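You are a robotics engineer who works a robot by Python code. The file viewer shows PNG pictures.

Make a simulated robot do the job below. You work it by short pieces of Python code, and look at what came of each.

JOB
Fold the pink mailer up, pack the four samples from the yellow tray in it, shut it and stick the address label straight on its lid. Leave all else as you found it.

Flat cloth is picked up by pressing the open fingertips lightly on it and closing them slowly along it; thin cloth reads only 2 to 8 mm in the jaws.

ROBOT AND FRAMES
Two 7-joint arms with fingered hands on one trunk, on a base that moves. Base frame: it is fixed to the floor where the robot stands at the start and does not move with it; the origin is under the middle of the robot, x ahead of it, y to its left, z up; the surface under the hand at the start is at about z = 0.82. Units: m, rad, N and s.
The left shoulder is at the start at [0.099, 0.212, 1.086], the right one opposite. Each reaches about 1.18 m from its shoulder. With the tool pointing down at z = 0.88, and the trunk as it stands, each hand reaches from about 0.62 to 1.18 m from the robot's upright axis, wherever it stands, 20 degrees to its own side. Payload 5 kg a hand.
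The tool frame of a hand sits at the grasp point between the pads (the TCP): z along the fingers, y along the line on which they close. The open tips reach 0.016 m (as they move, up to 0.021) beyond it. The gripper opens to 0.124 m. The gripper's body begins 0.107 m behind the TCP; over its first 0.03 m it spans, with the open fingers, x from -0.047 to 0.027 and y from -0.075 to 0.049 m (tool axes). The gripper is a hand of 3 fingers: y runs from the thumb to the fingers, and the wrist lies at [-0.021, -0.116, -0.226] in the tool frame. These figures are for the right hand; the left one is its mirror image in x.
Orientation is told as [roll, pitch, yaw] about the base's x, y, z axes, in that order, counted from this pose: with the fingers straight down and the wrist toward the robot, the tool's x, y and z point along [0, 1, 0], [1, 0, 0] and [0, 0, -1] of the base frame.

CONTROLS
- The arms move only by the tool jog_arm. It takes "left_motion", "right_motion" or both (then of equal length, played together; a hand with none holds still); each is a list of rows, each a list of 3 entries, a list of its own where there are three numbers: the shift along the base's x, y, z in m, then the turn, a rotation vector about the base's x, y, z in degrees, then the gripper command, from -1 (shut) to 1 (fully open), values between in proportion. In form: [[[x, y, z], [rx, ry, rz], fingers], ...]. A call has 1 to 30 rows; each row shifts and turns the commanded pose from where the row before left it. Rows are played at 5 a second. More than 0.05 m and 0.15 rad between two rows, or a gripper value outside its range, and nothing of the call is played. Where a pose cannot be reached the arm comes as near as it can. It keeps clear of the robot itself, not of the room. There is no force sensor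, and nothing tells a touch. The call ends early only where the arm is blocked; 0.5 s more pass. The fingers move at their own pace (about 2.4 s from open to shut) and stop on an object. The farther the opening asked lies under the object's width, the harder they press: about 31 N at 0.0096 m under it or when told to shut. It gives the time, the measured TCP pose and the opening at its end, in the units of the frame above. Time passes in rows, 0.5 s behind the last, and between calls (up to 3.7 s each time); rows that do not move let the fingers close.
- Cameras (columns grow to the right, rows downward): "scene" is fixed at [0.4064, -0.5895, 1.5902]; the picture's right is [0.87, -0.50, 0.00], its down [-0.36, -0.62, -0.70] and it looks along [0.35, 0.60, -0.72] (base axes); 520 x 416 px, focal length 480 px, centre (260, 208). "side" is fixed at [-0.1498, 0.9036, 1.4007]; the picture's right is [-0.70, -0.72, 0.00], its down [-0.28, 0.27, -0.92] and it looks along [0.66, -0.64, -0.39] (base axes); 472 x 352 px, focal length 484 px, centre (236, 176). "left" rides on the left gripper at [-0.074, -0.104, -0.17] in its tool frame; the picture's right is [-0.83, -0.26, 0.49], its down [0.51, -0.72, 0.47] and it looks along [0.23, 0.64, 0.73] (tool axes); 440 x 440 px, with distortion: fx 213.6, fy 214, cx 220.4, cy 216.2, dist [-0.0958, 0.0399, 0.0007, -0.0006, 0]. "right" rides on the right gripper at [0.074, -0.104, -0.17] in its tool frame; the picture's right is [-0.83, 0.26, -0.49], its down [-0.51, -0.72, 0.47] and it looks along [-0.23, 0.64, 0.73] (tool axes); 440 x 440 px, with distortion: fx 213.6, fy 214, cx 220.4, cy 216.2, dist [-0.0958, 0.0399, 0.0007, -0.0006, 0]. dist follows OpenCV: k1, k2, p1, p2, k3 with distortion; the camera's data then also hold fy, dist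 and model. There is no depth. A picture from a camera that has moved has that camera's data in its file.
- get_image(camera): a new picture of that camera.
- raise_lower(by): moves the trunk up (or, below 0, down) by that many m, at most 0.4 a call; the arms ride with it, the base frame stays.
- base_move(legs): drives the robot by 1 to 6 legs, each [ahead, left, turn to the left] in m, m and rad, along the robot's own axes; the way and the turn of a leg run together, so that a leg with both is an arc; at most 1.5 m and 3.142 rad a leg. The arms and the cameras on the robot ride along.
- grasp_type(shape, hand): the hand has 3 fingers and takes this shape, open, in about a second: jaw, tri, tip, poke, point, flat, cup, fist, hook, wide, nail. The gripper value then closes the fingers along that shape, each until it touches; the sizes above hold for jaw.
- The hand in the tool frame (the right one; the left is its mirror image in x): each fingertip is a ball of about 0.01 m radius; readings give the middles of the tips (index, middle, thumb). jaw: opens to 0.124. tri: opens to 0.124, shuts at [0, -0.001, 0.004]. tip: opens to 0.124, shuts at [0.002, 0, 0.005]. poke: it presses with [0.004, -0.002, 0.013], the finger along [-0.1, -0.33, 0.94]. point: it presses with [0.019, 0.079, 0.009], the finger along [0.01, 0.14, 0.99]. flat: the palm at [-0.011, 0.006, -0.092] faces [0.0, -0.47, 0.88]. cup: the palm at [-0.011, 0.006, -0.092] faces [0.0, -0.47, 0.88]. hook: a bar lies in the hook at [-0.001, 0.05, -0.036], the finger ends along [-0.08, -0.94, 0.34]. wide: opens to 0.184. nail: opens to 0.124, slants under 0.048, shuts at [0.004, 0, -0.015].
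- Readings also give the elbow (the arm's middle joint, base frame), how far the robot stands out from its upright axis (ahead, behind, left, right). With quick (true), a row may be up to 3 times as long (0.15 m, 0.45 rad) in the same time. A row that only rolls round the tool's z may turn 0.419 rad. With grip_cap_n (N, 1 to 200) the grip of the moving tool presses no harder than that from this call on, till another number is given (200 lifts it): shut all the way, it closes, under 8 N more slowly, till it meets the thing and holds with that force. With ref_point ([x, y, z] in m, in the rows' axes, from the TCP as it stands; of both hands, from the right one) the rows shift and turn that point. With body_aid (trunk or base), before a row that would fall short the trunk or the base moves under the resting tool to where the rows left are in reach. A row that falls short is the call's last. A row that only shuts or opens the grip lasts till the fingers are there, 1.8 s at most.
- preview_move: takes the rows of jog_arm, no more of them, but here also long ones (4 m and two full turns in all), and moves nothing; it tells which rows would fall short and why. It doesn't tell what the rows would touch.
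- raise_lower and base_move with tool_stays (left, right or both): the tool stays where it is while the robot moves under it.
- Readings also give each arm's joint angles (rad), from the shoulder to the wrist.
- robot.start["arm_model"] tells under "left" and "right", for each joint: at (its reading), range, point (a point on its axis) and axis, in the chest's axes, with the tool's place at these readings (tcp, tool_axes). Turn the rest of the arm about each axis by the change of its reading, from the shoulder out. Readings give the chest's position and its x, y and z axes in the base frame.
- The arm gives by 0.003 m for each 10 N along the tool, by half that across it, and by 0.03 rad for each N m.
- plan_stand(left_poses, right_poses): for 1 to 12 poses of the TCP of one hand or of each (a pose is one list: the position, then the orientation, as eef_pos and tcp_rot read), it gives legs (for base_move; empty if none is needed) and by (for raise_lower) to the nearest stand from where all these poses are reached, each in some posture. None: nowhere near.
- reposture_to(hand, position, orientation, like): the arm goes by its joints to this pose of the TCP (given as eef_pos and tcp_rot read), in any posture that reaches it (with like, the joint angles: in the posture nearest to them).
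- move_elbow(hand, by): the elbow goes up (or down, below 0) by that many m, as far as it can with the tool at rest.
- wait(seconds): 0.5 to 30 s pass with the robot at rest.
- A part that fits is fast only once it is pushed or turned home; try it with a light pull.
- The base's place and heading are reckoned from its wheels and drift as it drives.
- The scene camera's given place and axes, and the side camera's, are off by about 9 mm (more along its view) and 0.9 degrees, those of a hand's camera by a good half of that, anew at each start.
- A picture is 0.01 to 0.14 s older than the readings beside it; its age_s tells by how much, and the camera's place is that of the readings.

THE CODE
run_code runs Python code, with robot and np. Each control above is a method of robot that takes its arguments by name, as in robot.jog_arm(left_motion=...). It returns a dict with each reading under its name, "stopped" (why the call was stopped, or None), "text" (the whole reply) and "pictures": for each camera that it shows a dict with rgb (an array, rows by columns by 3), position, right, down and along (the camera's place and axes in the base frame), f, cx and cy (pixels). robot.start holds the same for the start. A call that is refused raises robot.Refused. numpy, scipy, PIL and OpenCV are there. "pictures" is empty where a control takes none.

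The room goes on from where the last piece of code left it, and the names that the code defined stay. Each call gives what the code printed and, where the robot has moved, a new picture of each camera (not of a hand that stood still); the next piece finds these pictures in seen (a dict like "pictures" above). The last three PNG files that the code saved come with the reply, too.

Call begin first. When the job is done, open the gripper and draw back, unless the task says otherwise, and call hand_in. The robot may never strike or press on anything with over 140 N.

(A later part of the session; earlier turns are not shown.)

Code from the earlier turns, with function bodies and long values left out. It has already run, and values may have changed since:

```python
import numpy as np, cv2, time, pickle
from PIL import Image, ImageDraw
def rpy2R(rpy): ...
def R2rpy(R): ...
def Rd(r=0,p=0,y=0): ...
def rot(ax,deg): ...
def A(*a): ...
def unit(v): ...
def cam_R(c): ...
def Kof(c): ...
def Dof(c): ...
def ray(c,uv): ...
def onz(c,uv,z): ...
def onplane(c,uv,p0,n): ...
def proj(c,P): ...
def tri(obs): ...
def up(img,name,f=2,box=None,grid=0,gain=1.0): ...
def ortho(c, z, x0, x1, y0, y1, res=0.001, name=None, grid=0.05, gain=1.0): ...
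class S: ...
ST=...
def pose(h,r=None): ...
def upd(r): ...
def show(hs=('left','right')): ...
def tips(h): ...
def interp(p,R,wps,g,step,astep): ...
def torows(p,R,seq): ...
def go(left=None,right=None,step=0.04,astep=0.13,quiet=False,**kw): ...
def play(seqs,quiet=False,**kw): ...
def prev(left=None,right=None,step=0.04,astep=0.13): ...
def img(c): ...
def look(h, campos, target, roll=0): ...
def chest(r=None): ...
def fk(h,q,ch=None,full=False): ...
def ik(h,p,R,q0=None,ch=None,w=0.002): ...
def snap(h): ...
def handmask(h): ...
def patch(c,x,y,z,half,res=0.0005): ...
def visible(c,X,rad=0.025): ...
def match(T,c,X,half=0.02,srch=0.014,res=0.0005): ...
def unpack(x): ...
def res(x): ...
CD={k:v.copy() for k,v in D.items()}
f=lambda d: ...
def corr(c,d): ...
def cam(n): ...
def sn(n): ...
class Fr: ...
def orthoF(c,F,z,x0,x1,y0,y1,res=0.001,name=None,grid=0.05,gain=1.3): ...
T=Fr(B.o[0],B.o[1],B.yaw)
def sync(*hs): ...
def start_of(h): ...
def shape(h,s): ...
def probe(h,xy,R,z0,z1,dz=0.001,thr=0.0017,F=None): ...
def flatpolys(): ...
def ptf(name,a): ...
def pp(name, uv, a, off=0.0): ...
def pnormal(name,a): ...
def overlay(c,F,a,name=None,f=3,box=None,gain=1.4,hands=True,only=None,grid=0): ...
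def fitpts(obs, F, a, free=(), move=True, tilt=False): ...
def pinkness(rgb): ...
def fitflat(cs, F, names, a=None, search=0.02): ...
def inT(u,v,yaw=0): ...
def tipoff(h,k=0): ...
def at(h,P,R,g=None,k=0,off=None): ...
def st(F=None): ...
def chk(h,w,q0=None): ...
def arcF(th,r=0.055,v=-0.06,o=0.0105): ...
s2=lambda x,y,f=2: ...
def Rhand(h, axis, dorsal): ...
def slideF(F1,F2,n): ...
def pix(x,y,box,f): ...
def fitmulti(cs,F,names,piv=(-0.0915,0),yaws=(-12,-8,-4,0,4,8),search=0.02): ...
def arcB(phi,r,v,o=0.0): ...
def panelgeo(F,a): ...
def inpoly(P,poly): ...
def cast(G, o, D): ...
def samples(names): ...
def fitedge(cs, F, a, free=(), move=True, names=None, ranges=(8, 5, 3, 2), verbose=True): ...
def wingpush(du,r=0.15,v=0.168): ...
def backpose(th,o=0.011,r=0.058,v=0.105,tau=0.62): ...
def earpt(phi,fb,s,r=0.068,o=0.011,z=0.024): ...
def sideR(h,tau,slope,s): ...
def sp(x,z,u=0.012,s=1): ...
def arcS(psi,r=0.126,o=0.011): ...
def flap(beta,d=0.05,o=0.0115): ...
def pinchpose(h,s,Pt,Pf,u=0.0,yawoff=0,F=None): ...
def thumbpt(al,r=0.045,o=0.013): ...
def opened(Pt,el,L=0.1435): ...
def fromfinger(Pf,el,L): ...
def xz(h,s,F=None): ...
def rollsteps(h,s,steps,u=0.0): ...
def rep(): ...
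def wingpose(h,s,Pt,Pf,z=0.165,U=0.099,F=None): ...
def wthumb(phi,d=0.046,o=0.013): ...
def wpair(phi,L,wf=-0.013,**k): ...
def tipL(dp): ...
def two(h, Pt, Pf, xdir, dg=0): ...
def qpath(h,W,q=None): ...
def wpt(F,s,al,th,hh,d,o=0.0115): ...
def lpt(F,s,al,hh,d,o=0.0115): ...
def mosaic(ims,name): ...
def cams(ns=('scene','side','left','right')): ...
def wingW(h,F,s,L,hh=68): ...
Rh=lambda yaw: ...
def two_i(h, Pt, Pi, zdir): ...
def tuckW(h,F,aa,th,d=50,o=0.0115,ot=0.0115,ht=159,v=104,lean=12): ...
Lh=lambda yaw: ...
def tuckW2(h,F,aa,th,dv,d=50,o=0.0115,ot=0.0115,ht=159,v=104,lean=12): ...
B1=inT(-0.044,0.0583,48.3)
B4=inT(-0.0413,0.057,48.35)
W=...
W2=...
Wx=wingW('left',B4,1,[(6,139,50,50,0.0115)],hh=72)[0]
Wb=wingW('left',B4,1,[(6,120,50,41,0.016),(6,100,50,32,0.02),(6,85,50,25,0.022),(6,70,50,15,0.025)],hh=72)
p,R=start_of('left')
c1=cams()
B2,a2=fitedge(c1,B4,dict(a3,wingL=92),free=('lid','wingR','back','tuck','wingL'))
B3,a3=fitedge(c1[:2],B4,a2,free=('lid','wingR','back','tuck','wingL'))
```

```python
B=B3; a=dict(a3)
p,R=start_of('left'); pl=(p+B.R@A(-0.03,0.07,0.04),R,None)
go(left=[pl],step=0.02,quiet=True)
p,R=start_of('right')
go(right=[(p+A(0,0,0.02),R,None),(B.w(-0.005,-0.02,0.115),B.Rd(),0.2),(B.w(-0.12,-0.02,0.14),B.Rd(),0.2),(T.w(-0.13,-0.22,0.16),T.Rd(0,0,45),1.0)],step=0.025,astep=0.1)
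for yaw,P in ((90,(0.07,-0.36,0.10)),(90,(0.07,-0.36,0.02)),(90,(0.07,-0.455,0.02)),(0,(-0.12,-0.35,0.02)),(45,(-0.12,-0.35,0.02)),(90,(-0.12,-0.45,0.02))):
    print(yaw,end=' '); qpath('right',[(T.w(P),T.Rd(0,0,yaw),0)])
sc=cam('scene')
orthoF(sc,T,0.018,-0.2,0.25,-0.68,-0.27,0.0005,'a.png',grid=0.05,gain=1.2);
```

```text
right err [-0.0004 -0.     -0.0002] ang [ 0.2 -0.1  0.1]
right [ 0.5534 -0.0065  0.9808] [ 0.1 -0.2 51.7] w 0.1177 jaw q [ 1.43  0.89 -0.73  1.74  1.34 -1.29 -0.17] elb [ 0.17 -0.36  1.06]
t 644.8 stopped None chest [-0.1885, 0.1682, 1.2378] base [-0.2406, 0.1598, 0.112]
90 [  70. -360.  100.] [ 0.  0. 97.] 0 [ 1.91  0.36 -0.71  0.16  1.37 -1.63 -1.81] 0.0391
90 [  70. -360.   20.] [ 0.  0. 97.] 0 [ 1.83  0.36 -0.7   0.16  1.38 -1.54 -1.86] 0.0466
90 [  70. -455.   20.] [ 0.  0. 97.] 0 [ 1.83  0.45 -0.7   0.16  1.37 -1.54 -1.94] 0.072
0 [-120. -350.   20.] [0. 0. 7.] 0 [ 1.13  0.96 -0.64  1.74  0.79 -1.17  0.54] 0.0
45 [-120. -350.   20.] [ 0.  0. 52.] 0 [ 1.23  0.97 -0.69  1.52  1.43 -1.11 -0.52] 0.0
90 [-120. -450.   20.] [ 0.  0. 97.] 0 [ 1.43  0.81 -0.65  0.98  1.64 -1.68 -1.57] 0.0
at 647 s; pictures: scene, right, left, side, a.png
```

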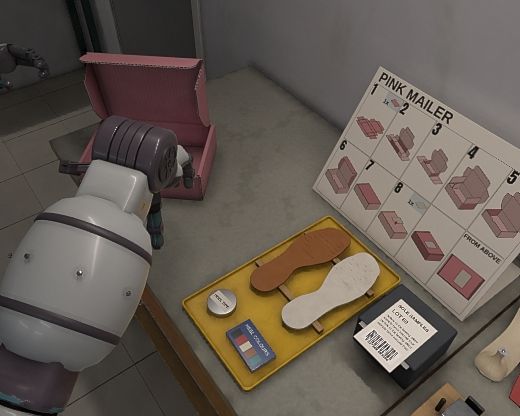

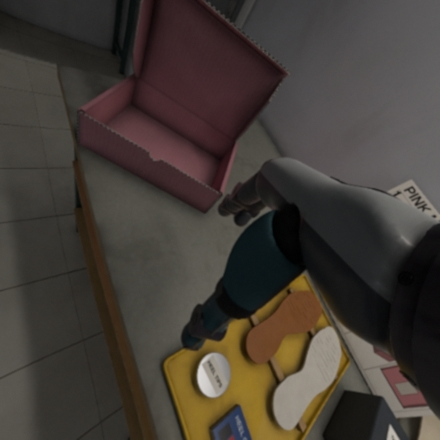

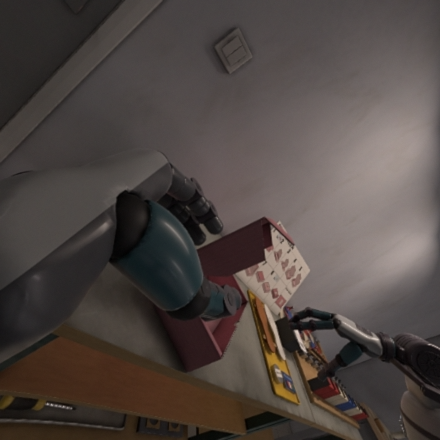

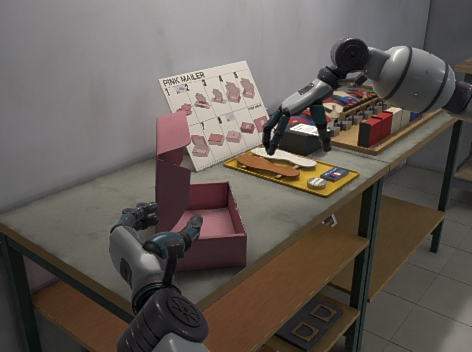

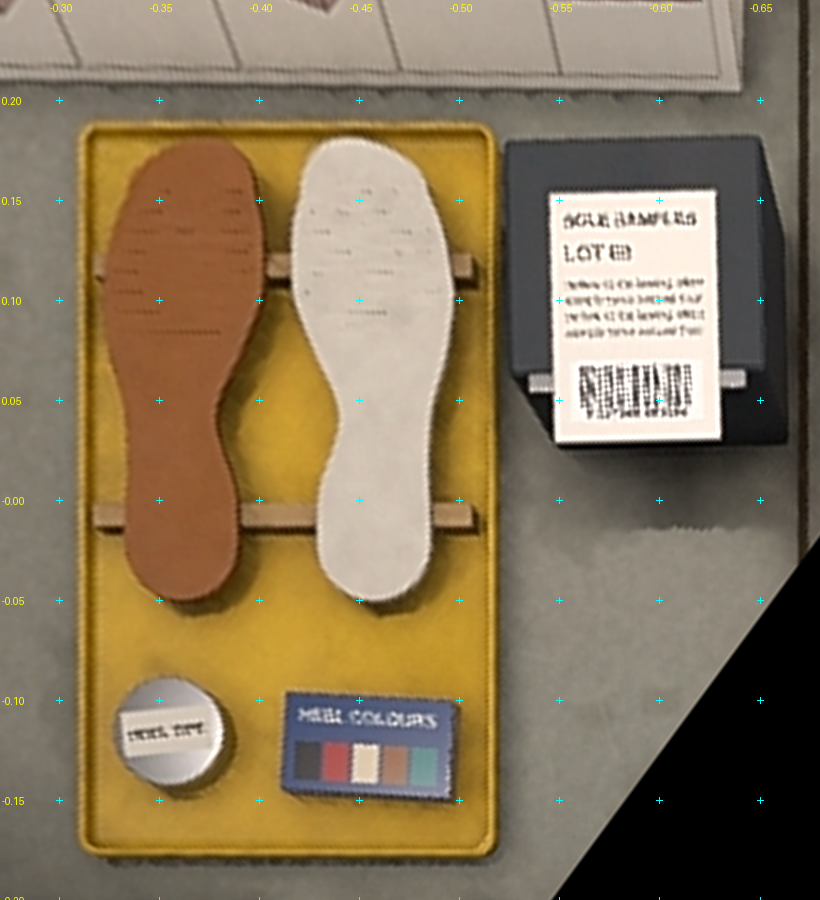

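```python
cp,cR=chest()
print({k:v for k,v in ST.r.items() if 'stand' in k or 'out' in k})
qd=np.array([1.4,0.8,-0.7,1.6,1.2,-1.3,0.0])
tests=[('right','brown',T.w(0.05,-0.358,0.02),T.Rd(0,0,90),qd),('right','white',T.w(0.05,-0.463,0.02),T.Rd(0,0,90),qd),('right','white up',T.w(0.05,-0.463,0.13),T.Rd(0,0,90),qd),
('right','tin',T.w(-0.115,-0.355,0.02),T.Rd(0,0,20),qd),('right','card',T.w(-0.12,-0.455,0.02),T.Rd(0,0,0),qd),('right','box',B.w(0,0,0.02),B.Rd(),qd),('right','box up',B.w(-0.05,0,0.13),B.Rd(),qd),
('right','label',T.w(0.04,-0.59,0.075),T.Rd(0,-55,0),qd),('right','label on',B.w(-0.05,0,0.10),B.Rd(0,-55,0),qd),
('left','stop',B.w(0.105,0,0.05),B.Rd(0,0,-90),qd),('left','press',B.w(0.04,0,0.09),B.Rd(0,0,-90),qd)]
for du,dv in ((0.10,-0.10),(0.10,-0.18),(0.13,-0.14)):
    print(du,dv); ch=(cp+T.R@A(du,dv,0),cR)
    for h,n,P,R,q0 in tests:
        q,e=ik(h,P,R,q0,ch); print('  ',n,q.round(2),round(e,3))
```

```text
{"right joints allow a turn about the tool's z of": [2.967, -2.793], 'stands out': [0.86, 0.263, 0.703, 0.666]}
0.1 -0.1
   brown [ 1.49  0.57 -0.68  1.    1.51 -1.6  -1.36] 0.0
   white [ 1.53  0.61 -0.64  0.81  1.5  -1.67 -1.55] 0.0
   white up [ 1.63  0.65 -0.63  0.9   1.53 -1.78 -1.43] 0.0
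   tin [ 1.02  1.03 -0.64  2.    0.9  -1.12  0.39] 0.0
   card [ 0.91  1.14 -0.55  2.    0.79 -1.13  0.68] 0.0
   box [ 1.39  0.3  -0.99  1.61  0.8  -1.24  0.18] 0.0
   box up [ 1.48  0.39 -0.93  1.8   0.91 -1.4   0.27] 0.0
   label [ 0.62  0.66  0.09  1.62  0.9  -0.2  -0.24] 0.0
   label on [ 0.84  0.42 -0.61  1.94  0.83 -0.35 -0.23] 0.0
   stop [ 1.36  0.7  -0.77  1.55  1.14 -1.19 -0.17] 0.0
   press [ 1.37  0.71 -0.78  1.73  1.1  -1.26 -0.01] 0.0
0.1 -0.18
   brown [ 1.48  0.51 -0.72  1.08  1.49 -1.54 -1.25] 0.0
   white [ 1.49  0.58 -0.67  0.96  1.51 -1.61 -1.4 ] 0.0
   white up [ 1.59  0.61 -0.65  1.04  1.54 -1.72 -1.28] 0.0
   tin [ 1.06  0.88 -0.69  2.04  0.77 -1.25  0.48] 0.0
   card [ 0.95  0.99 -0.57  2.06  0.66 -1.3   0.74] 0.0
   box [ 1.42  0.16 -1.03  1.51  0.74 -1.24  0.23] 0.0
   box up [ 1.51  0.25 -0.99  1.71  0.84 -1.41  0.32] 0.0
   label [ 0.63  0.45  0.15  1.73  0.67 -0.33 -0.22] 0.0
   label on [ 0.84  0.24 -0.63  1.89  0.65 -0.41 -0.19] 0.0
   stop [ 1.34  0.78 -0.72  1.51  1.24 -1.18 -0.31] 0.0
   press [ 1.34  0.81 -0.72  1.7   1.2  -1.23 -0.13] 0.0
0.13 -0.14
   brown [ 1.42  0.6  -0.69  1.18  1.52 -1.56 -1.24] 0.0
   white [ 1.44  0.67 -0.64  1.05  1.54 -1.63 -1.4 ] 0.0
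   white up [ 1.54  0.69 -0.62  1.12  1.58 -1.74 -1.29] 0.0
   tin [ 0.99  1.   -0.64  2.1   0.82 -1.18  0.48] 0.0
   card [ 0.87  1.12 -0.53  2.11  0.72 -1.2   0.77] 0.0
   box [ 1.38  0.25 -1.02  1.65  0.74 -1.27  0.26] 0.0
   box up [ 1.47  0.33 -0.96  1.84  0.85 -1.44  0.34] 0.0
   label [ 0.56  0.53  0.18  1.75  0.8  -0.29 -0.25] 0.0
   label on [ 0.78  0.32 -0.6   1.99  0.68 -0.42 -0.19] 0.0
   stop [ 1.31  0.79 -0.74  1.63  1.19 -1.18 -0.19] 0.0
   press [ 1.32  0.81 -0.74  1.81  1.14 -1.25 -0.02] 0.0
at 647 s; pictures: none, as the robot has not moved
```

```python
go(left=[(T.w(-0.30,0.42,0.23),rpy2R(np.radians([-60,0,0])),0.5),(T.w(-0.31,0.46,0.22),T.Rd(0,0,-25),0.5)],right=[(T.w(-0.10,-0.35,0.16),T.Rd(0,0,15),1.0),(T.w(-0.06,-0.54,0.17),T.Rd(0,0,0),1.0)],step=0.03,astep=0.1)
cA=cam('right')
r=upd(robot.base_move(legs=[[0.11,-0.11,0]],tool_stays='right')); sync(); show()
cB=cam('right')
iA=orthoF(cA,T,0.015,-0.2,0.25,-0.56,-0.2,0.0005,'a.png',grid=0.05,gain=1.4); iB=orthoF(cB,T,0.015,-0.2,0.25,-0.56,-0.2,0.0005,'b.png',grid=0.05,gain=1.4)
```

```text
left err [-0.0011 -0.0013 -0.0032] ang [ 0.2 -0.  -0.5]
right err [-0.0003 -0.0011 -0.0035] ang [-0.  -0.2  0.3]
left [0.2963 0.6472 1.0378] [  0.2   0.1 -18.9] w 0.0925 jaw q [ 0.27  1.51  0.34  2.14  1.51 -1.07  0.13] elb [-0.22  0.86  1.21]
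right [ 0.6596 -0.3175  0.9875] [-0.1 -0.2  6.8] w 0.1177 jaw q [ 1.44  1.04 -0.63  1.36  1.11 -1.22  0.11] elb [ 0.12 -0.42  1.1 ]
t 654.1 stopped None chest [-0.1866, 0.1685, 1.2369] base [-0.2406, 0.1598, 0.112]
left [0.421  0.5498 1.0399] [  0.2   0.1 -18.9] w 0.0925 jaw q [ 0.27  1.52  0.34  2.14  1.51 -1.06  0.13] elb [-0.09  0.76  1.21]
right [ 0.6601 -0.3192  0.9904] [0.1 0.1 6.7] w 0.1177 jaw q [ 1.24  1.22 -0.6   1.85  1.09 -1.23  0.48] elb [ 0.17 -0.56  1.12]
t 658.9 stopped None chest [-0.0655, 0.0711, 1.2386] base [-0.1184, 0.0627, 0.111]
at 660 s; pictures: scene, right, left, side, a.png, b.png
```

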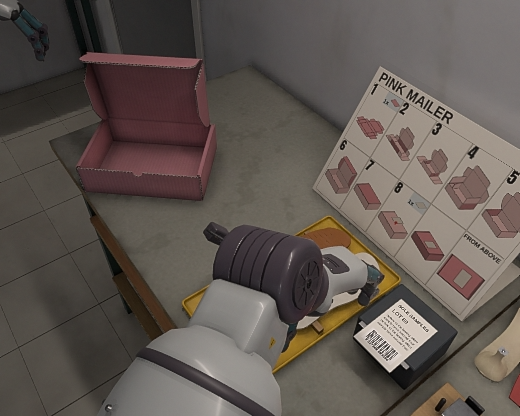

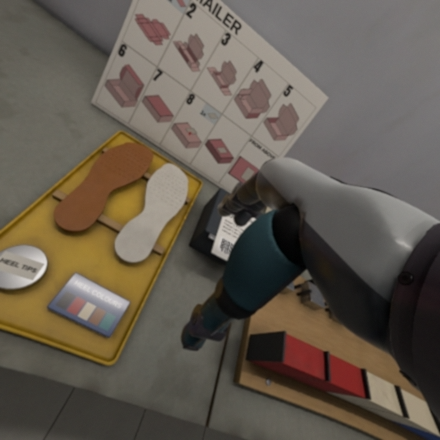

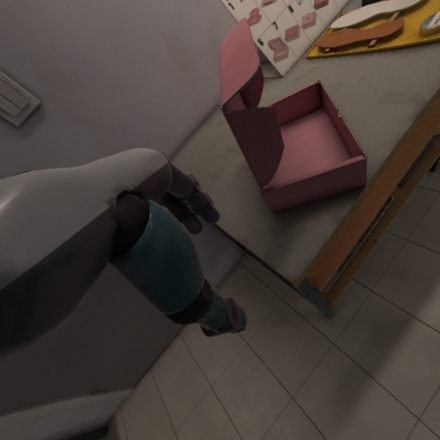

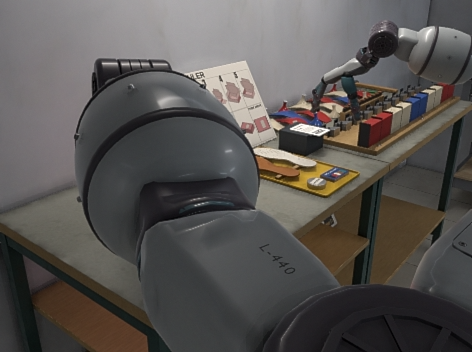

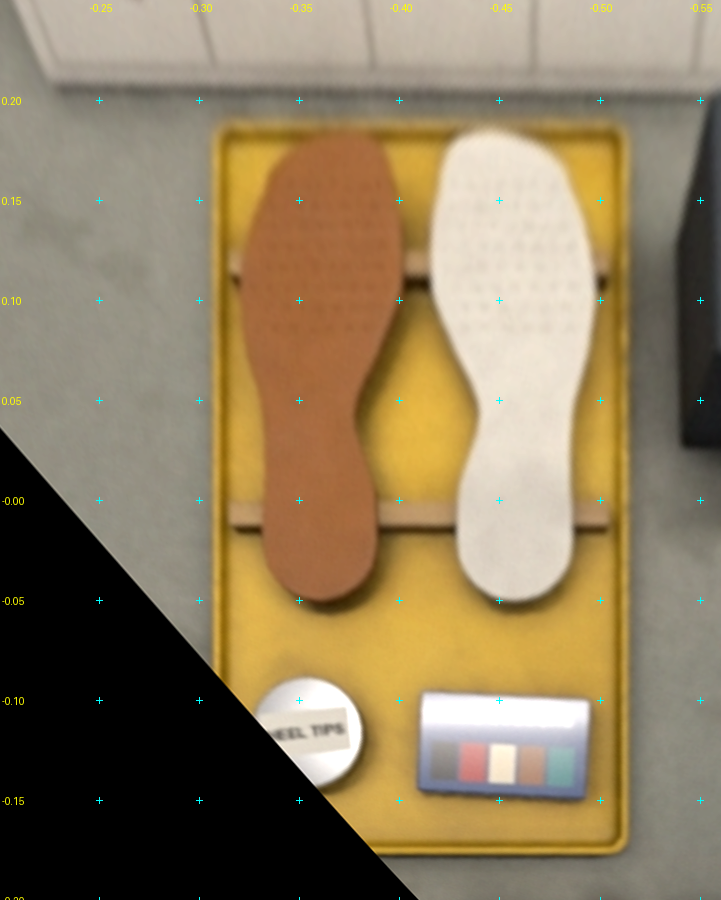

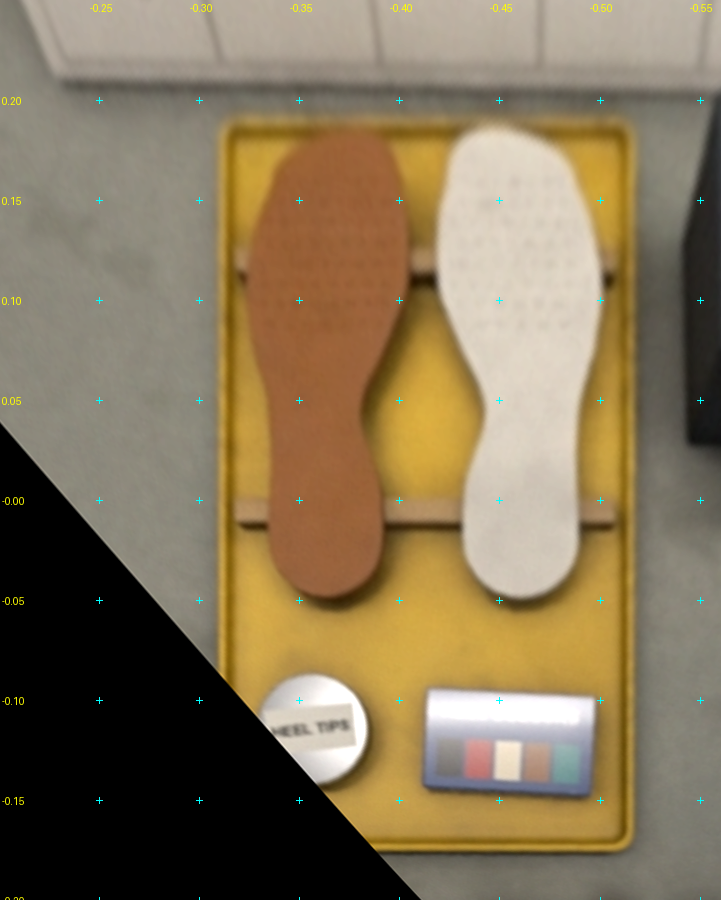

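```python
src='''
DRIFT=T.R@A(0.0018,-0.0026,0)
def cam(n):
    r=robot.get_image(camera=n); upd(r); c=corr(r['pictures'][n],CD[n]); c['name']=n
    if n in ('scene','side'): c['position']=c['position']+DRIFT
    return c
def handpts(h,p,R):
    sx=1 if h=='right' else -1
    L={'thumb':(0,-0.075,0),'index':(0.009*sx,0.075,0),'mid':(-0.016*sx,0.075,0),'wrist':(-0.021*sx,-0.116,-0.226),'cam':(0.074*sx,-0.104,-0.17),'tbase':(0,-0.06,-0.08)}
    return {k:(T.l(p+R@A(*v))*1000).round(0).tolist() for k,v in L.items()}
'''
exec(src); open('lib8.py','a').write(src)
B=Fr(B.o[0]+DRIFT[0],B.o[1]+DRIFT[1],B.yaw)
V=[]
for cp_,tg,ro in (((-0.22,-0.46,0.085),(0.05,-0.60,0.17),0),((-0.22,-0.46,0.085),(0.05,-0.60,0.17),-30),((-0.22,-0.46,0.085),(0.05,-0.60,0.17),30),((-0.2,-0.5,0.10),(0.05,-0.65,0.16),30)):
    p,R=look('right',T.w(cp_),T.w(tg),ro); V.append((p,R,1.0)); print(handpts('right',p,R)); qpath('right',interp(*start_of('right'),[V[-1]],1,0.1,0.5))
```

```text
{'thumb': [-53.0, -530.0, 35.0], 'index': [-14.0, -586.0, 169.0], 'mid': [-16.0, -609.0, 158.0], 'wrist': [-283.0, -544.0, 48.0], 'cam': [-220.0, -460.0, 85.0], 'tbase': [-127.0, -541.0, 68.0]}
[ -51. -549.  146.] [  8. -24.  -2.] 1.0 [ 0.79  1.37 -0.41  1.99  0.63 -0.69  1.01] 0.0
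[ -43. -556.  123.] [ 24. -46. -18.] 1.0 [ 0.39  0.82  0.12  1.99  0.11 -0.47  1.01] 0.0
[ -34. -562.  100.] [ 59. -60. -53.] 1.0 [ 0.46  0.29  0.32  1.82 -0.05  0.03  0.82] 0.0
{'thumb': [-78.0, -574.0, 40.0], 'index': [-11.0, -576.0, 175.0], 'mid': [-17.0, -600.0, 176.0], 'wrist': [-297.0, -538.0, 102.0], 'cam': [-220.0, -460.0, 85.0], 'tbase': [-141.0, -556.0, 88.0]}
[ -55. -555.  149.] [ -3. -21.   3.] 1.0 [ 0.95  1.36 -0.54  2.01  0.62 -0.83  0.88] 0.0
[ -50. -567.  128.] [ -4. -43.   0.] 1.0 [ 0.43  1.05 -0.03  2.05 -0.02 -0.68  1.03] 0.0
[ -46. -579.  108.] [ -5. -64.  -3.] 1.0 [ 0.4   0.47  0.22  1.94 -0.48 -0.25  0.9 ] 0.0
{'thumb': [-37.0, -486.0, 54.0], 'index': [-14.0, -592.0, 158.0], 'mid': [-10.0, -608.0, 139.0], 'wrist': [-258.0, -524.0, 3.0], 'cam': [-220.0, -460.0, 85.0], 'tbase': [-112.0, -517.0, 61.0]}
[ -51. -543.  153.] [ 14. -19.  -3.] 1.0 [ 0.93  1.39 -0.52  1.95  0.86 -0.67  0.93] 0.0
[ -42. -542.  136.] [ 34. -34. -19.] 1.0 [ 0.42  0.98  0.08  1.97  0.47 -0.49  1.03] 0.0
[ -34. -542.  120.] [ 62. -43. -43.] 1.0 [ 0.42  0.53  0.22  1.89  0.3  -0.19  0.96] 0.0
[ -25. -542.  103.] [ 93. -40. -71.] 1.0 [0.5  0.23 0.29 1.71 0.3  0.23 0.91] 0.0
{'thumb': [-21.0, -536.0, 57.0], 'index': [1.0, -647.0, 156.0], 'mid': [3.0, -662.0, 136.0], 'wrist': [-247.0, -558.0, 18.0], 'cam': [-200.0, -500.0, 100.0], 'tbase': [-97.0, -562.0, 67.0]}
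[ -48. -556.  153.] [ 14. -18.  -4.] 1.0 [ 0.94  1.39 -0.53  1.93  0.87 -0.68  0.92] 0.0
[ -35. -569.  136.] [ 33. -33. -21.] 1.0 [ 0.43  1.    0.08  1.93  0.48 -0.52  1.05] 0.0
[ -22. -582.  120.] [ 60. -41. -45.] 1.0 [ 0.45  0.55  0.25  1.85  0.28 -0.25  1.  ] 0.0
[ -10. -594.  103.] [ 89. -38. -72.] 1.0 [0.55 0.23 0.36 1.67 0.26 0.13 0.94] 0.0
at 660 s; pictures: none, as the robot has not moved
```

```python
go(right=[(T.w(-0.08,-0.50,0.13),T.Rd(0,-25,0),-0.3),(T.w(-0.09,-0.48,0.095),T.Rd(0,-45,0),-0.3)],step=0.03,astep=0.1)
cC=cam('right'); sC=cam('scene')
go(right=[(T.w(-0.04,-0.60,0.125),T.Rd(0,-42,-20),-0.3)],step=0.03,astep=0.1)
cD=cam('right')
up(cC,'a.png',4,(0,100,260,380),grid=20,gain=1.5); up(cD,'b.png',4,(0,100,260,380),grid=20,gain=1.5);
```

```text
right err [ 0.0005 -0.0007 -0.0011] ang [-0.2 -0.1  0.1]
right [ 0.6238 -0.2609  0.9149] [ -0.2 -45.    6.8] w 0.0419 jaw q [ 0.43  1.26 -0.32  2.14 -0.42 -0.63  1.61] elb [ 0.05 -0.58  1.07]
t 664.1 stopped None chest [-0.0658, 0.0705, 1.2382] base [-0.1182, 0.0625, 0.111]
right err [-0.0013 -0.0003 -0.0018] ang [-0.2  0.1 -0. ]
right [ 0.6854 -0.374   0.9442] [ -0.2 -41.9 -13.3] w 0.0432 jaw q [ 0.62  1.24 -0.36  2.02 -0.17 -0.88  1.47] elb [ 0.08 -0.58  1.07]
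t 665.6 stopped None chest [-0.0655, 0.0707, 1.2384] base [-0.1182, 0.0626, 0.111]
at 666 s; pictures: scene, right, side, a.png, b.png
```

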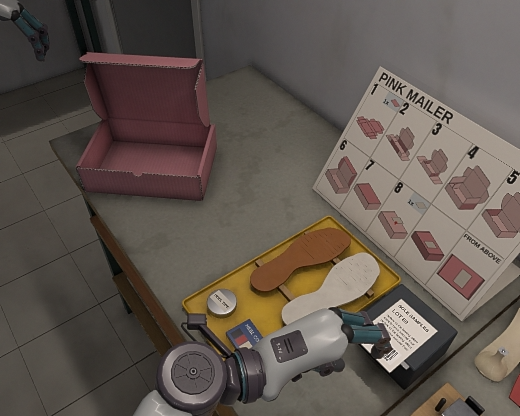

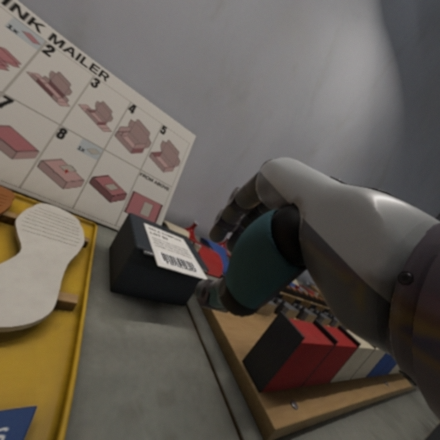

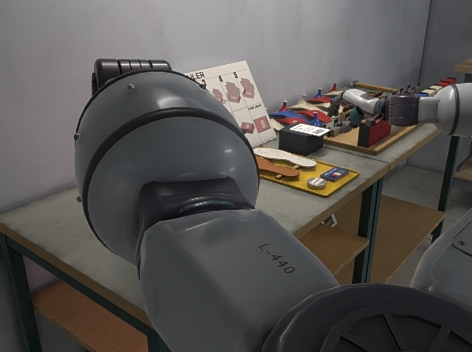

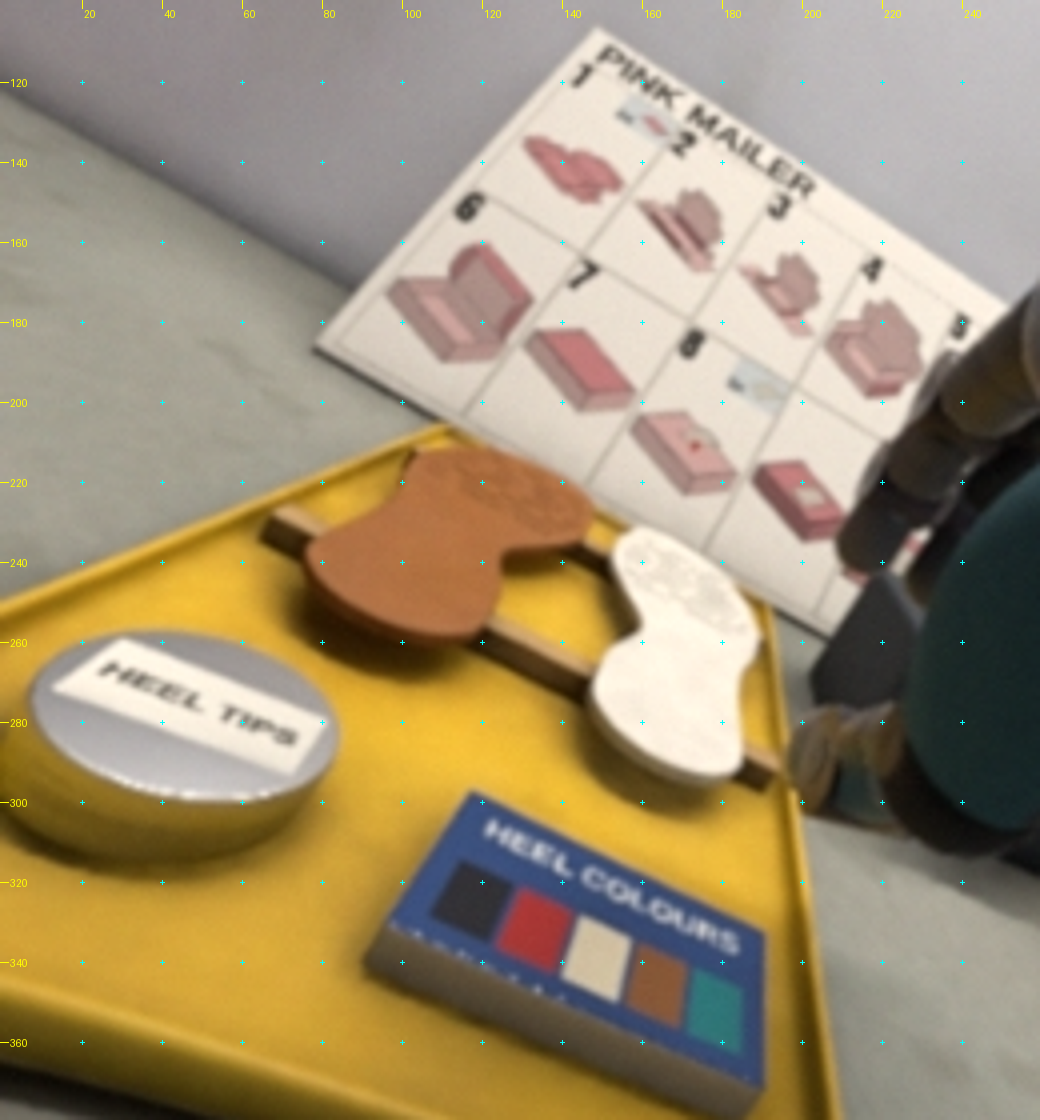

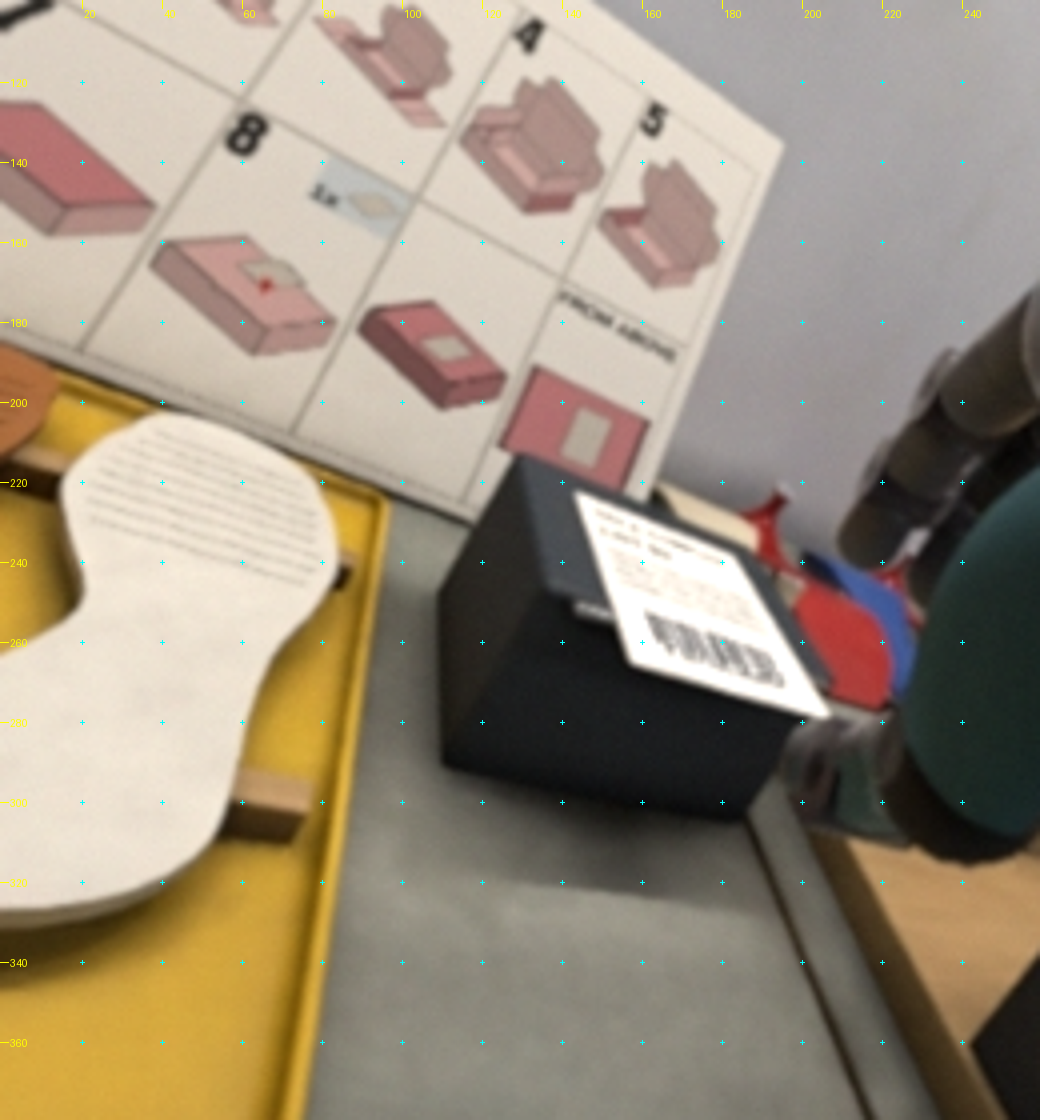

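```python
sc2=dict(sc); sc2['position']=sc['position']+DRIFT
def gm(im):
    g=np.log(im.astype(np.float32)+10); g=cv2.GaussianBlur(g,(0,0),1.0)
    return np.sqrt((cv2.Sobel(g,cv2.CV_32F,1,0)**2+cv2.Sobel(g,cv2.CV_32F,0,1)**2).sum(2))
def sweep(c1,c2,box,zs,feat=None):
    out=[]
    for z in zs:
        i1=orthoF(c1,T,z,*box,0.001,None,gain=1); i2=orthoF(c2,T,z,*box,0.001,None,gain=1)
        f1,f2=(feat or gm)(i1),(feat or gm)(i2); out.append(np.corrcoef(f1.ravel(),f2.ravel())[0,1])
    i=int(np.argmax(out)); return round(zs[i]*1000,1),round(out[i],2)
zs=np.arange(0.005,0.035,0.0005)
blue=lambda im: im[...,2].astype(np.float32)
brown=lambda im: np.log(im[...,0]+10.)-np.log(im[...,1]+10.)
print('white',sweep(cB,cC,(-0.07,0.1,-0.505,-0.41),zs,blue),sweep(sc2,cC,(-0.07,0.1,-0.505,-0.41),zs,blue),sweep(cB,cD,(-0.03,0.17,-0.505,-0.42),zs,blue))
print('brown',sweep(cB,cC,(-0.07,0.1,-0.41,-0.32),zs,brown),sweep(sc2,cC,(-0.07,0.1,-0.41,-0.32),zs,brown))
print('tin',sweep(cB,cC,(-0.145,-0.08,-0.39,-0.34),zs,blue),sweep(sc2,cC,(-0.15,-0.08,-0.39,-0.325),zs,blue))
print('card',sweep(cB,cC,(-0.145,-0.115,-0.49,-0.42),zs,brown),sweep(sc2,cC,(-0.15,-0.09,-0.5,-0.41),zs,brown))
zl=np.arange(0.05,0.11,0.0005)
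print('label',sweep(sc2,cD,(0.0,0.17,-0.66,-0.53),zl,blue))
mosaic([Image.fromarray(orthoF(cC,T,0.0175,-0.18,0.2,-0.53,-0.3,0.0005,None,gain=1.3))],'a.png')
orthoF(cB,T,0.0175,-0.18,0.2,-0.53,-0.3,0.0005,'b.png',grid=0.02,gain=1.3);
```

```text
white (np.float64(17.0), np.float64(0.97)) (np.float64(18.0), np.float64(0.96)) (np.float64(22.5), np.float64(0.89))
brown (np.float64(9.0), np.float64(0.88)) (np.float64(11.0), np.float64(0.84))
tin (np.float64(15.5), np.float64(0.74)) (np.float64(16.5), np.float64(0.91))
card (np.float64(13.5), np.float64(0.97)) (np.float64(12.0), np.float64(0.93))
label (np.float64(75.0), np.float64(0.86))
at 666 s; pictures: a.png, b.png
```

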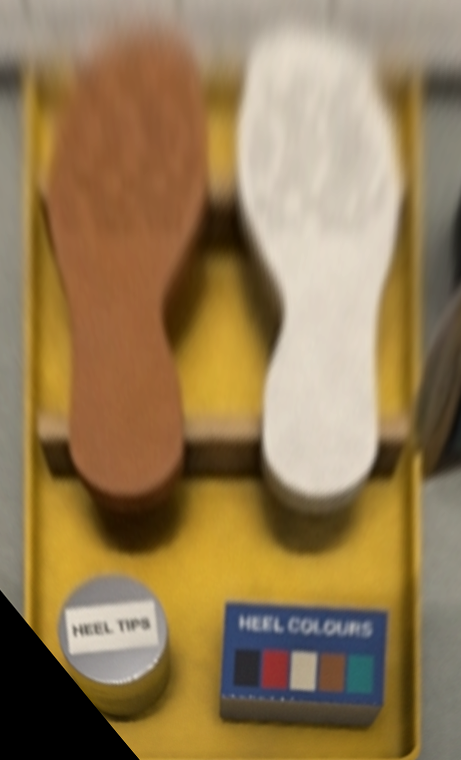

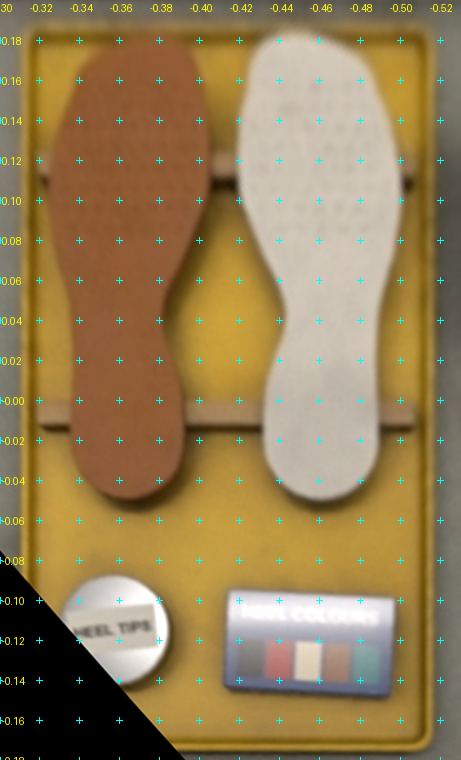

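```python
R90=T.Rd(0,0,90)
go(right=[(T.w(-0.04,-0.52,0.16),T.Rd(0,-20,10),-0.06),(T.w(-0.01,-0.40,0.15),T.Rd(0,0,55),-0.06),(T.w(0.041,-0.361,0.11),R90,-0.06),(T.w(0.041,-0.361,0.04),R90,-0.06)],step=0.025,astep=0.1)
st(T); print(ST.r['right_fingertips'])
cE=cam('right'); sE=cam('scene')
def marktips(c,h,name,f,box,z=None,gain=1.4):
    im=up(c,None,f,box,gain=gain); d=ImageDraw.Draw(im); P=tips(h)
    for Q,col in ((P,(255,255,0)),)+(((np.c_[P[:,:2],np.full(3,T.o[2]+z)],(0,255,0)),) if z is not None else ()):
        for u,v in (proj(c,Q)-box[:2]+.5)*f: d.ellipse([u-3,v-3,u+3,v+3],fill=col)
    if name: im.save(name)
    return im
mosaic([marktips(cE,'right',None,3,(80,130,320,400),0.016),marktips(sE,'right',None,5,(220,200,400,350),0.016)],'a.png')
orthoF(cE,T,0.0175,-0.08,0.12,-0.46,-0.28,0.0004,'b.png',grid=0.02,gain=1.3);
```

```text
right err [ 0.0013  0.0009 -0.002 ] ang [-0.1 -0.1 -0. ]
right [ 0.7411 -0.1261  0.859 ] [-0.1  0.1 96.5] w 0.0568 jaw q [ 1.54  0.67 -0.89  1.12  1.68 -1.5  -1.29] elb [ 0.36 -0.37  1.06]
t 671.5 stopped None chest [-0.0648, 0.0723, 1.2367] base [-0.1183, 0.0626, 0.111]
left jaw tips [[-153.1, 315.2, 213.1], [-142.3, 337.8, 213.1], [-250.8, 371.4, 213.9]] dev [-1.2 -0.6 -1. ]
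right jaw tips [[34.8, -322.2, 32.8], [58.0, -321.1, 33.3], [41.7, -401.0, 35.1]] dev [ 1.4  0.8 -2. ]
[[0.0076, 0.038, 0.0051], [-0.0156, 0.0391, 0.0046], [0.0007, -0.0408, 0.003]]
at 671 s; pictures: scene, right, side, a.png, b.png
```

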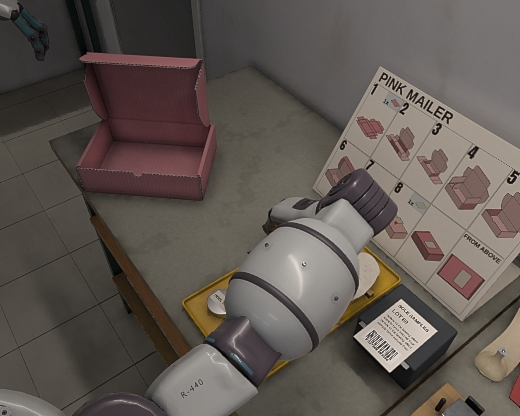

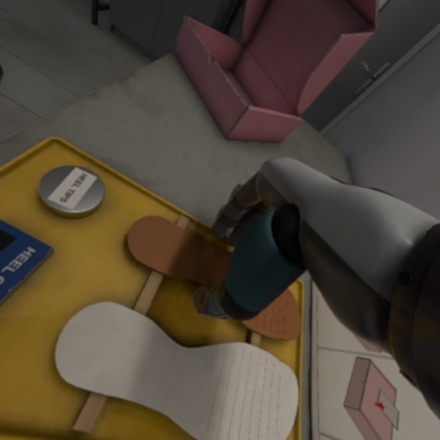

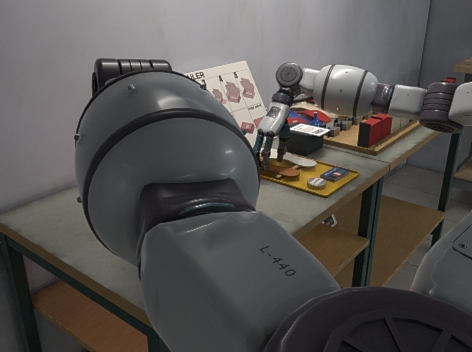

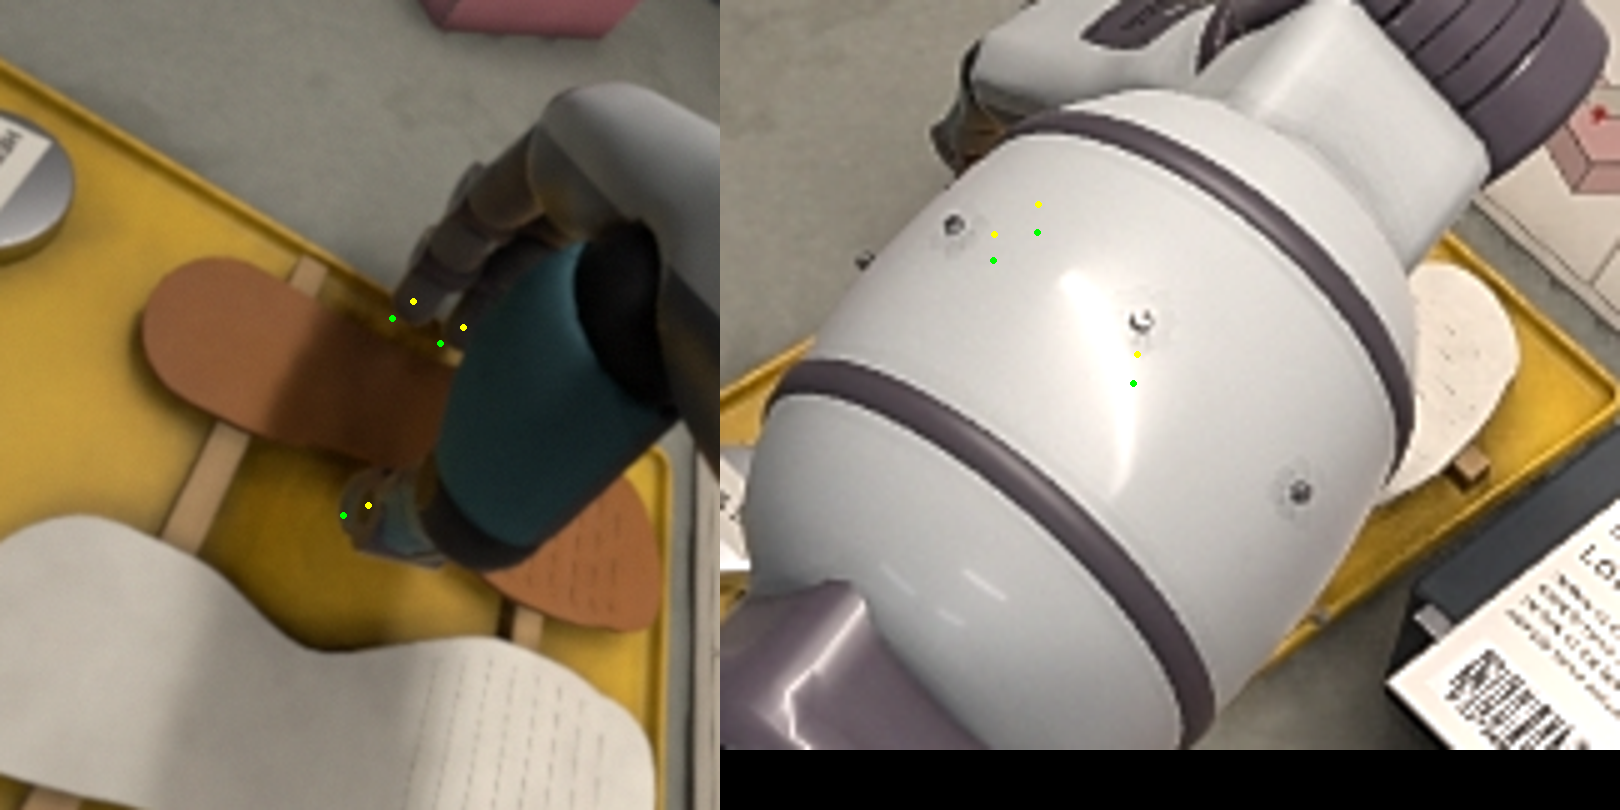

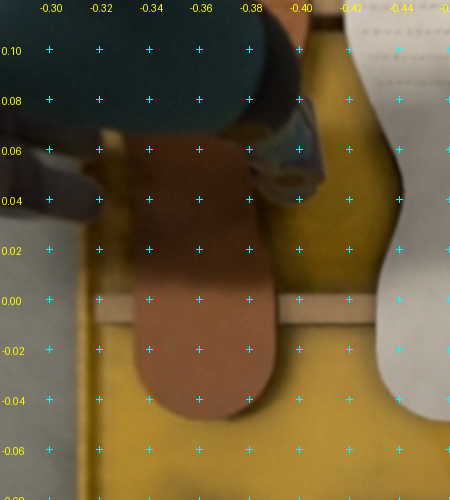

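```python
Rg=T.Rd(0,-1.4,90)
go(right=[(T.w(0.041,-0.3615,0.028),Rg,-0.06),(T.w(0.041,-0.364,0.026),Rg,-0.06),(T.w(0.041,-0.3645,0.0208),Rg,-0.06)],step=0.004,quiet=True); st(T)
go(right=[(None,None,-1)]*3,grip_cap_n=12); st(T)
go(right=[(T.w(0.041,-0.3645,0.06),Rg,-1)],step=0.008); st(T)
cE=cam('right'); sE=cam('side')
mosaic([marktips(cE,'right',None,3,(60,130,340,400)),marktips(sE,'right',None,6,(230,110,360,210))],'a.png')
```

```text
left jaw tips [[-153.0, 315.2, 213.3], [-142.2, 337.8, 213.3], [-250.7, 371.4, 214.1]] dev [-1.1 -0.6 -0.8]
right jaw tips [[33.5, -326.1, 15.3], [56.7, -325.0, 15.9], [40.4, -404.9, 15.7]] dev [ 0.1  0.3 -1.2]
right err [ 0.0001  0.     -0.0011] ang [-0.3 -0.4 -0. ]
right [ 0.7403 -0.1305  0.8407] [-0.3 -1.1 96.5] w 0.0433 jaw q [ 1.52  0.67 -0.88  1.1   1.69 -1.48 -1.32] elb [ 0.35 -0.38  1.04]
t 674.9 stopped None chest [-0.0647, 0.0723, 1.2366] base [-0.1182, 0.0626, 0.111]
left jaw tips [[-153.0, 315.1, 213.3], [-142.2, 337.7, 213.3], [-250.7, 371.3, 214.1]] dev [-1.1 -0.7 -0.8]
right jaw tips [[32.5, -335.2, 15.4], [56.7, -329.8, 16.6], [41.5, -395.7, 15.5]] dev [ 0.1 -0.  -1.1]
right err [ 0.0001 -0.0004 -0.001 ] ang [-0.2 -0.3 -0. ]
right [ 0.7403 -0.1309  0.88  ] [-0.3 -1.2 96.5] w 0.0436 jaw q [ 1.55  0.68 -0.86  1.13  1.7  -1.52 -1.28] elb [ 0.36 -0.38  1.06]
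t 676.3 stopped None chest [-0.0646, 0.0723, 1.2366] base [-0.1182, 0.0626, 0.111]
left jaw tips [[-152.9, 315.2, 213.3], [-142.1, 337.8, 213.3], [-250.6, 371.4, 214.1]] dev [-1.  -0.6 -0.8]
right jaw tips [[32.5, -335.6, 54.8], [56.7, -330.2, 55.9], [40.3, -396.5, 55.2]] dev [ 0.  -0.4 -1. ]
at 676 s; pictures: scene, right, side, a.png
```

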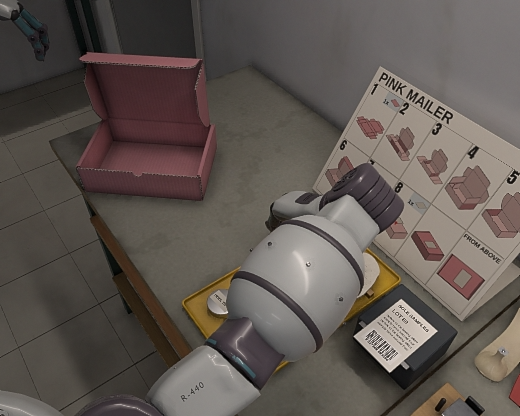

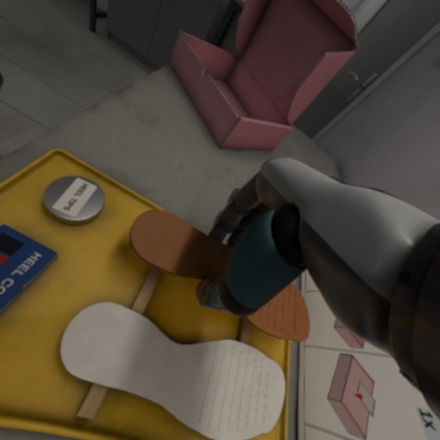

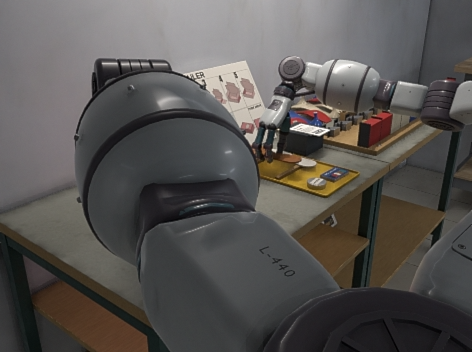

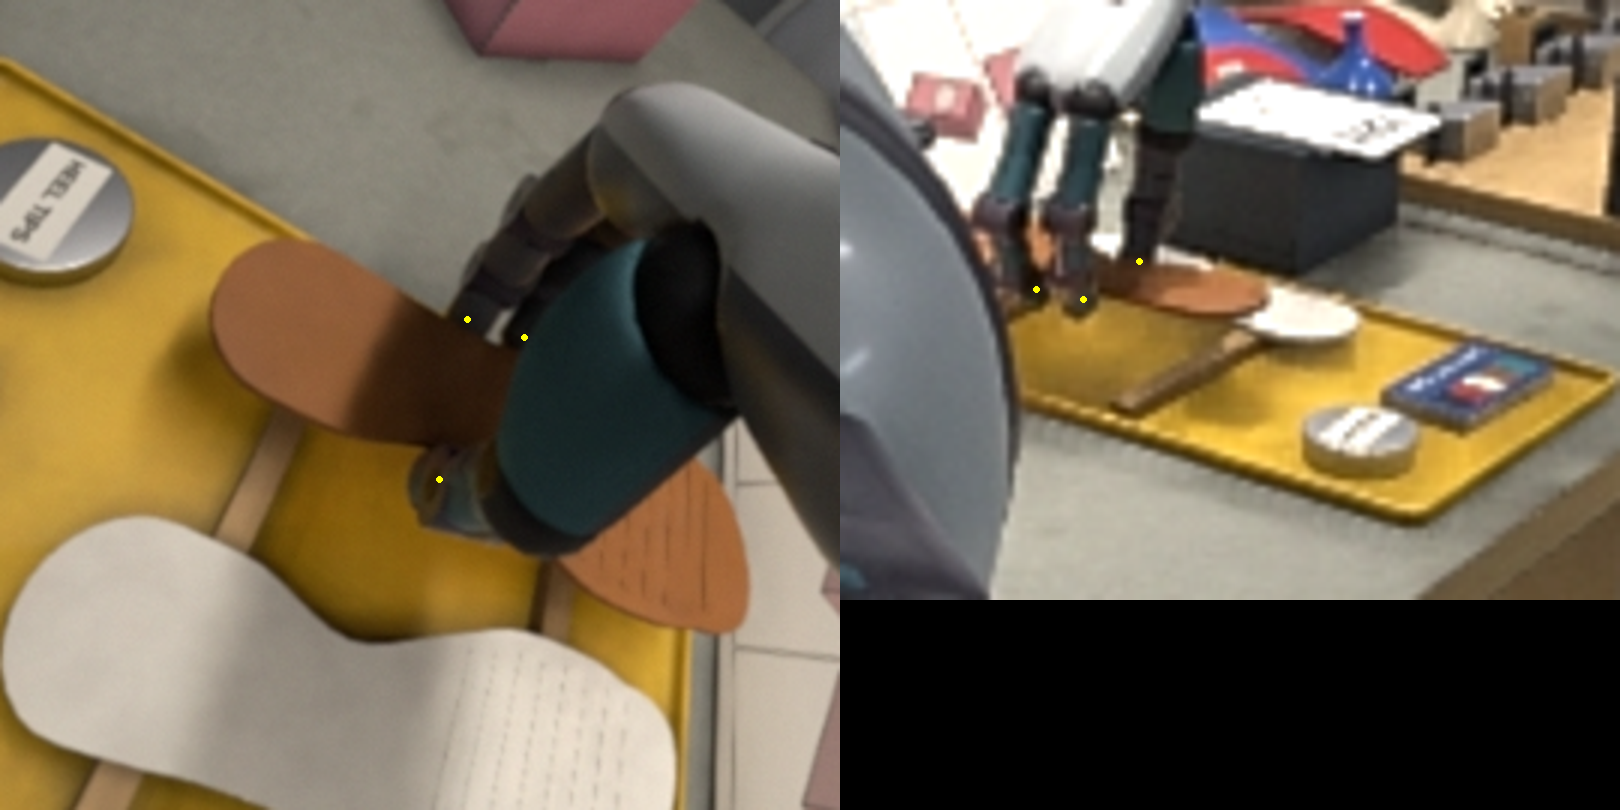

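```python
go(right=[(T.w(0.03,-0.36,0.115),Rg,-1),(B.w(-0.13,0.0255,0.12),B.Rd(0,-1.4,0),-1)],step=0.02,astep=0.08); st(B)
c1=cams(('scene','left','right'))
B1,a1=fitedge(c1,B,a,free=('lid','wingR','back','tuck','wingL','front'))
zs_=B.l(tips('right'))[:,2].mean()+0.002
def mask_brown(im):
    x=im.astype(np.float32)+8; return (np.log(x[...,0]/x[...,1])>0.3)&(np.log(x[...,1]/x[...,2])>0.2)
ims=[]
for c in c1:
    orthoF(c,B1,zs_,-0.24,-0.02,-0.16,0.16,0.0006,'t.png',grid=0.02,gain=1.6); ims.append(Image.open('t.png').copy())
mosaic(ims,'a.png')
```

```text
right err [ 0.0008 -0.0011 -0.0007] ang [ 0.  -0.   0.1]
right [0.5182 0.1856 0.9403] [ 0.  -1.4 54.1] w 0.0436 jaw q [ 1.46  0.56 -1.02  2.05  0.92 -1.35  0.42] elb [ 0.36 -0.32  1.01]
t 681.1 stopped None chest [-0.0663, 0.0715, 1.2382] base [-0.1182, 0.0626, 0.111]
left jaw tips [[114.1, 261.3, 213.1], [138.0, 268.7, 213.1], [89.5, 371.3, 213.9]] dev [-0.9  0.4 -1. ]
right jaw tips [[-101.1, 32.9, 115.2], [-95.7, 8.7, 116.3], [-162.0, 24.8, 115.4]] dev [-0.4 -1.3 -0.7]
T [-37.7  53. ] 47.68 {'lid': (6.3, 150), 'wingR': (97.3, 70), 'back': (88.4, 45), 'tuck': (71.7, 169), 'wingL': (94.5, 90), 'front': (91.8, 59)} n 812 med 0.28
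at 681 s; pictures: scene, right, side, t.png, a.png
```

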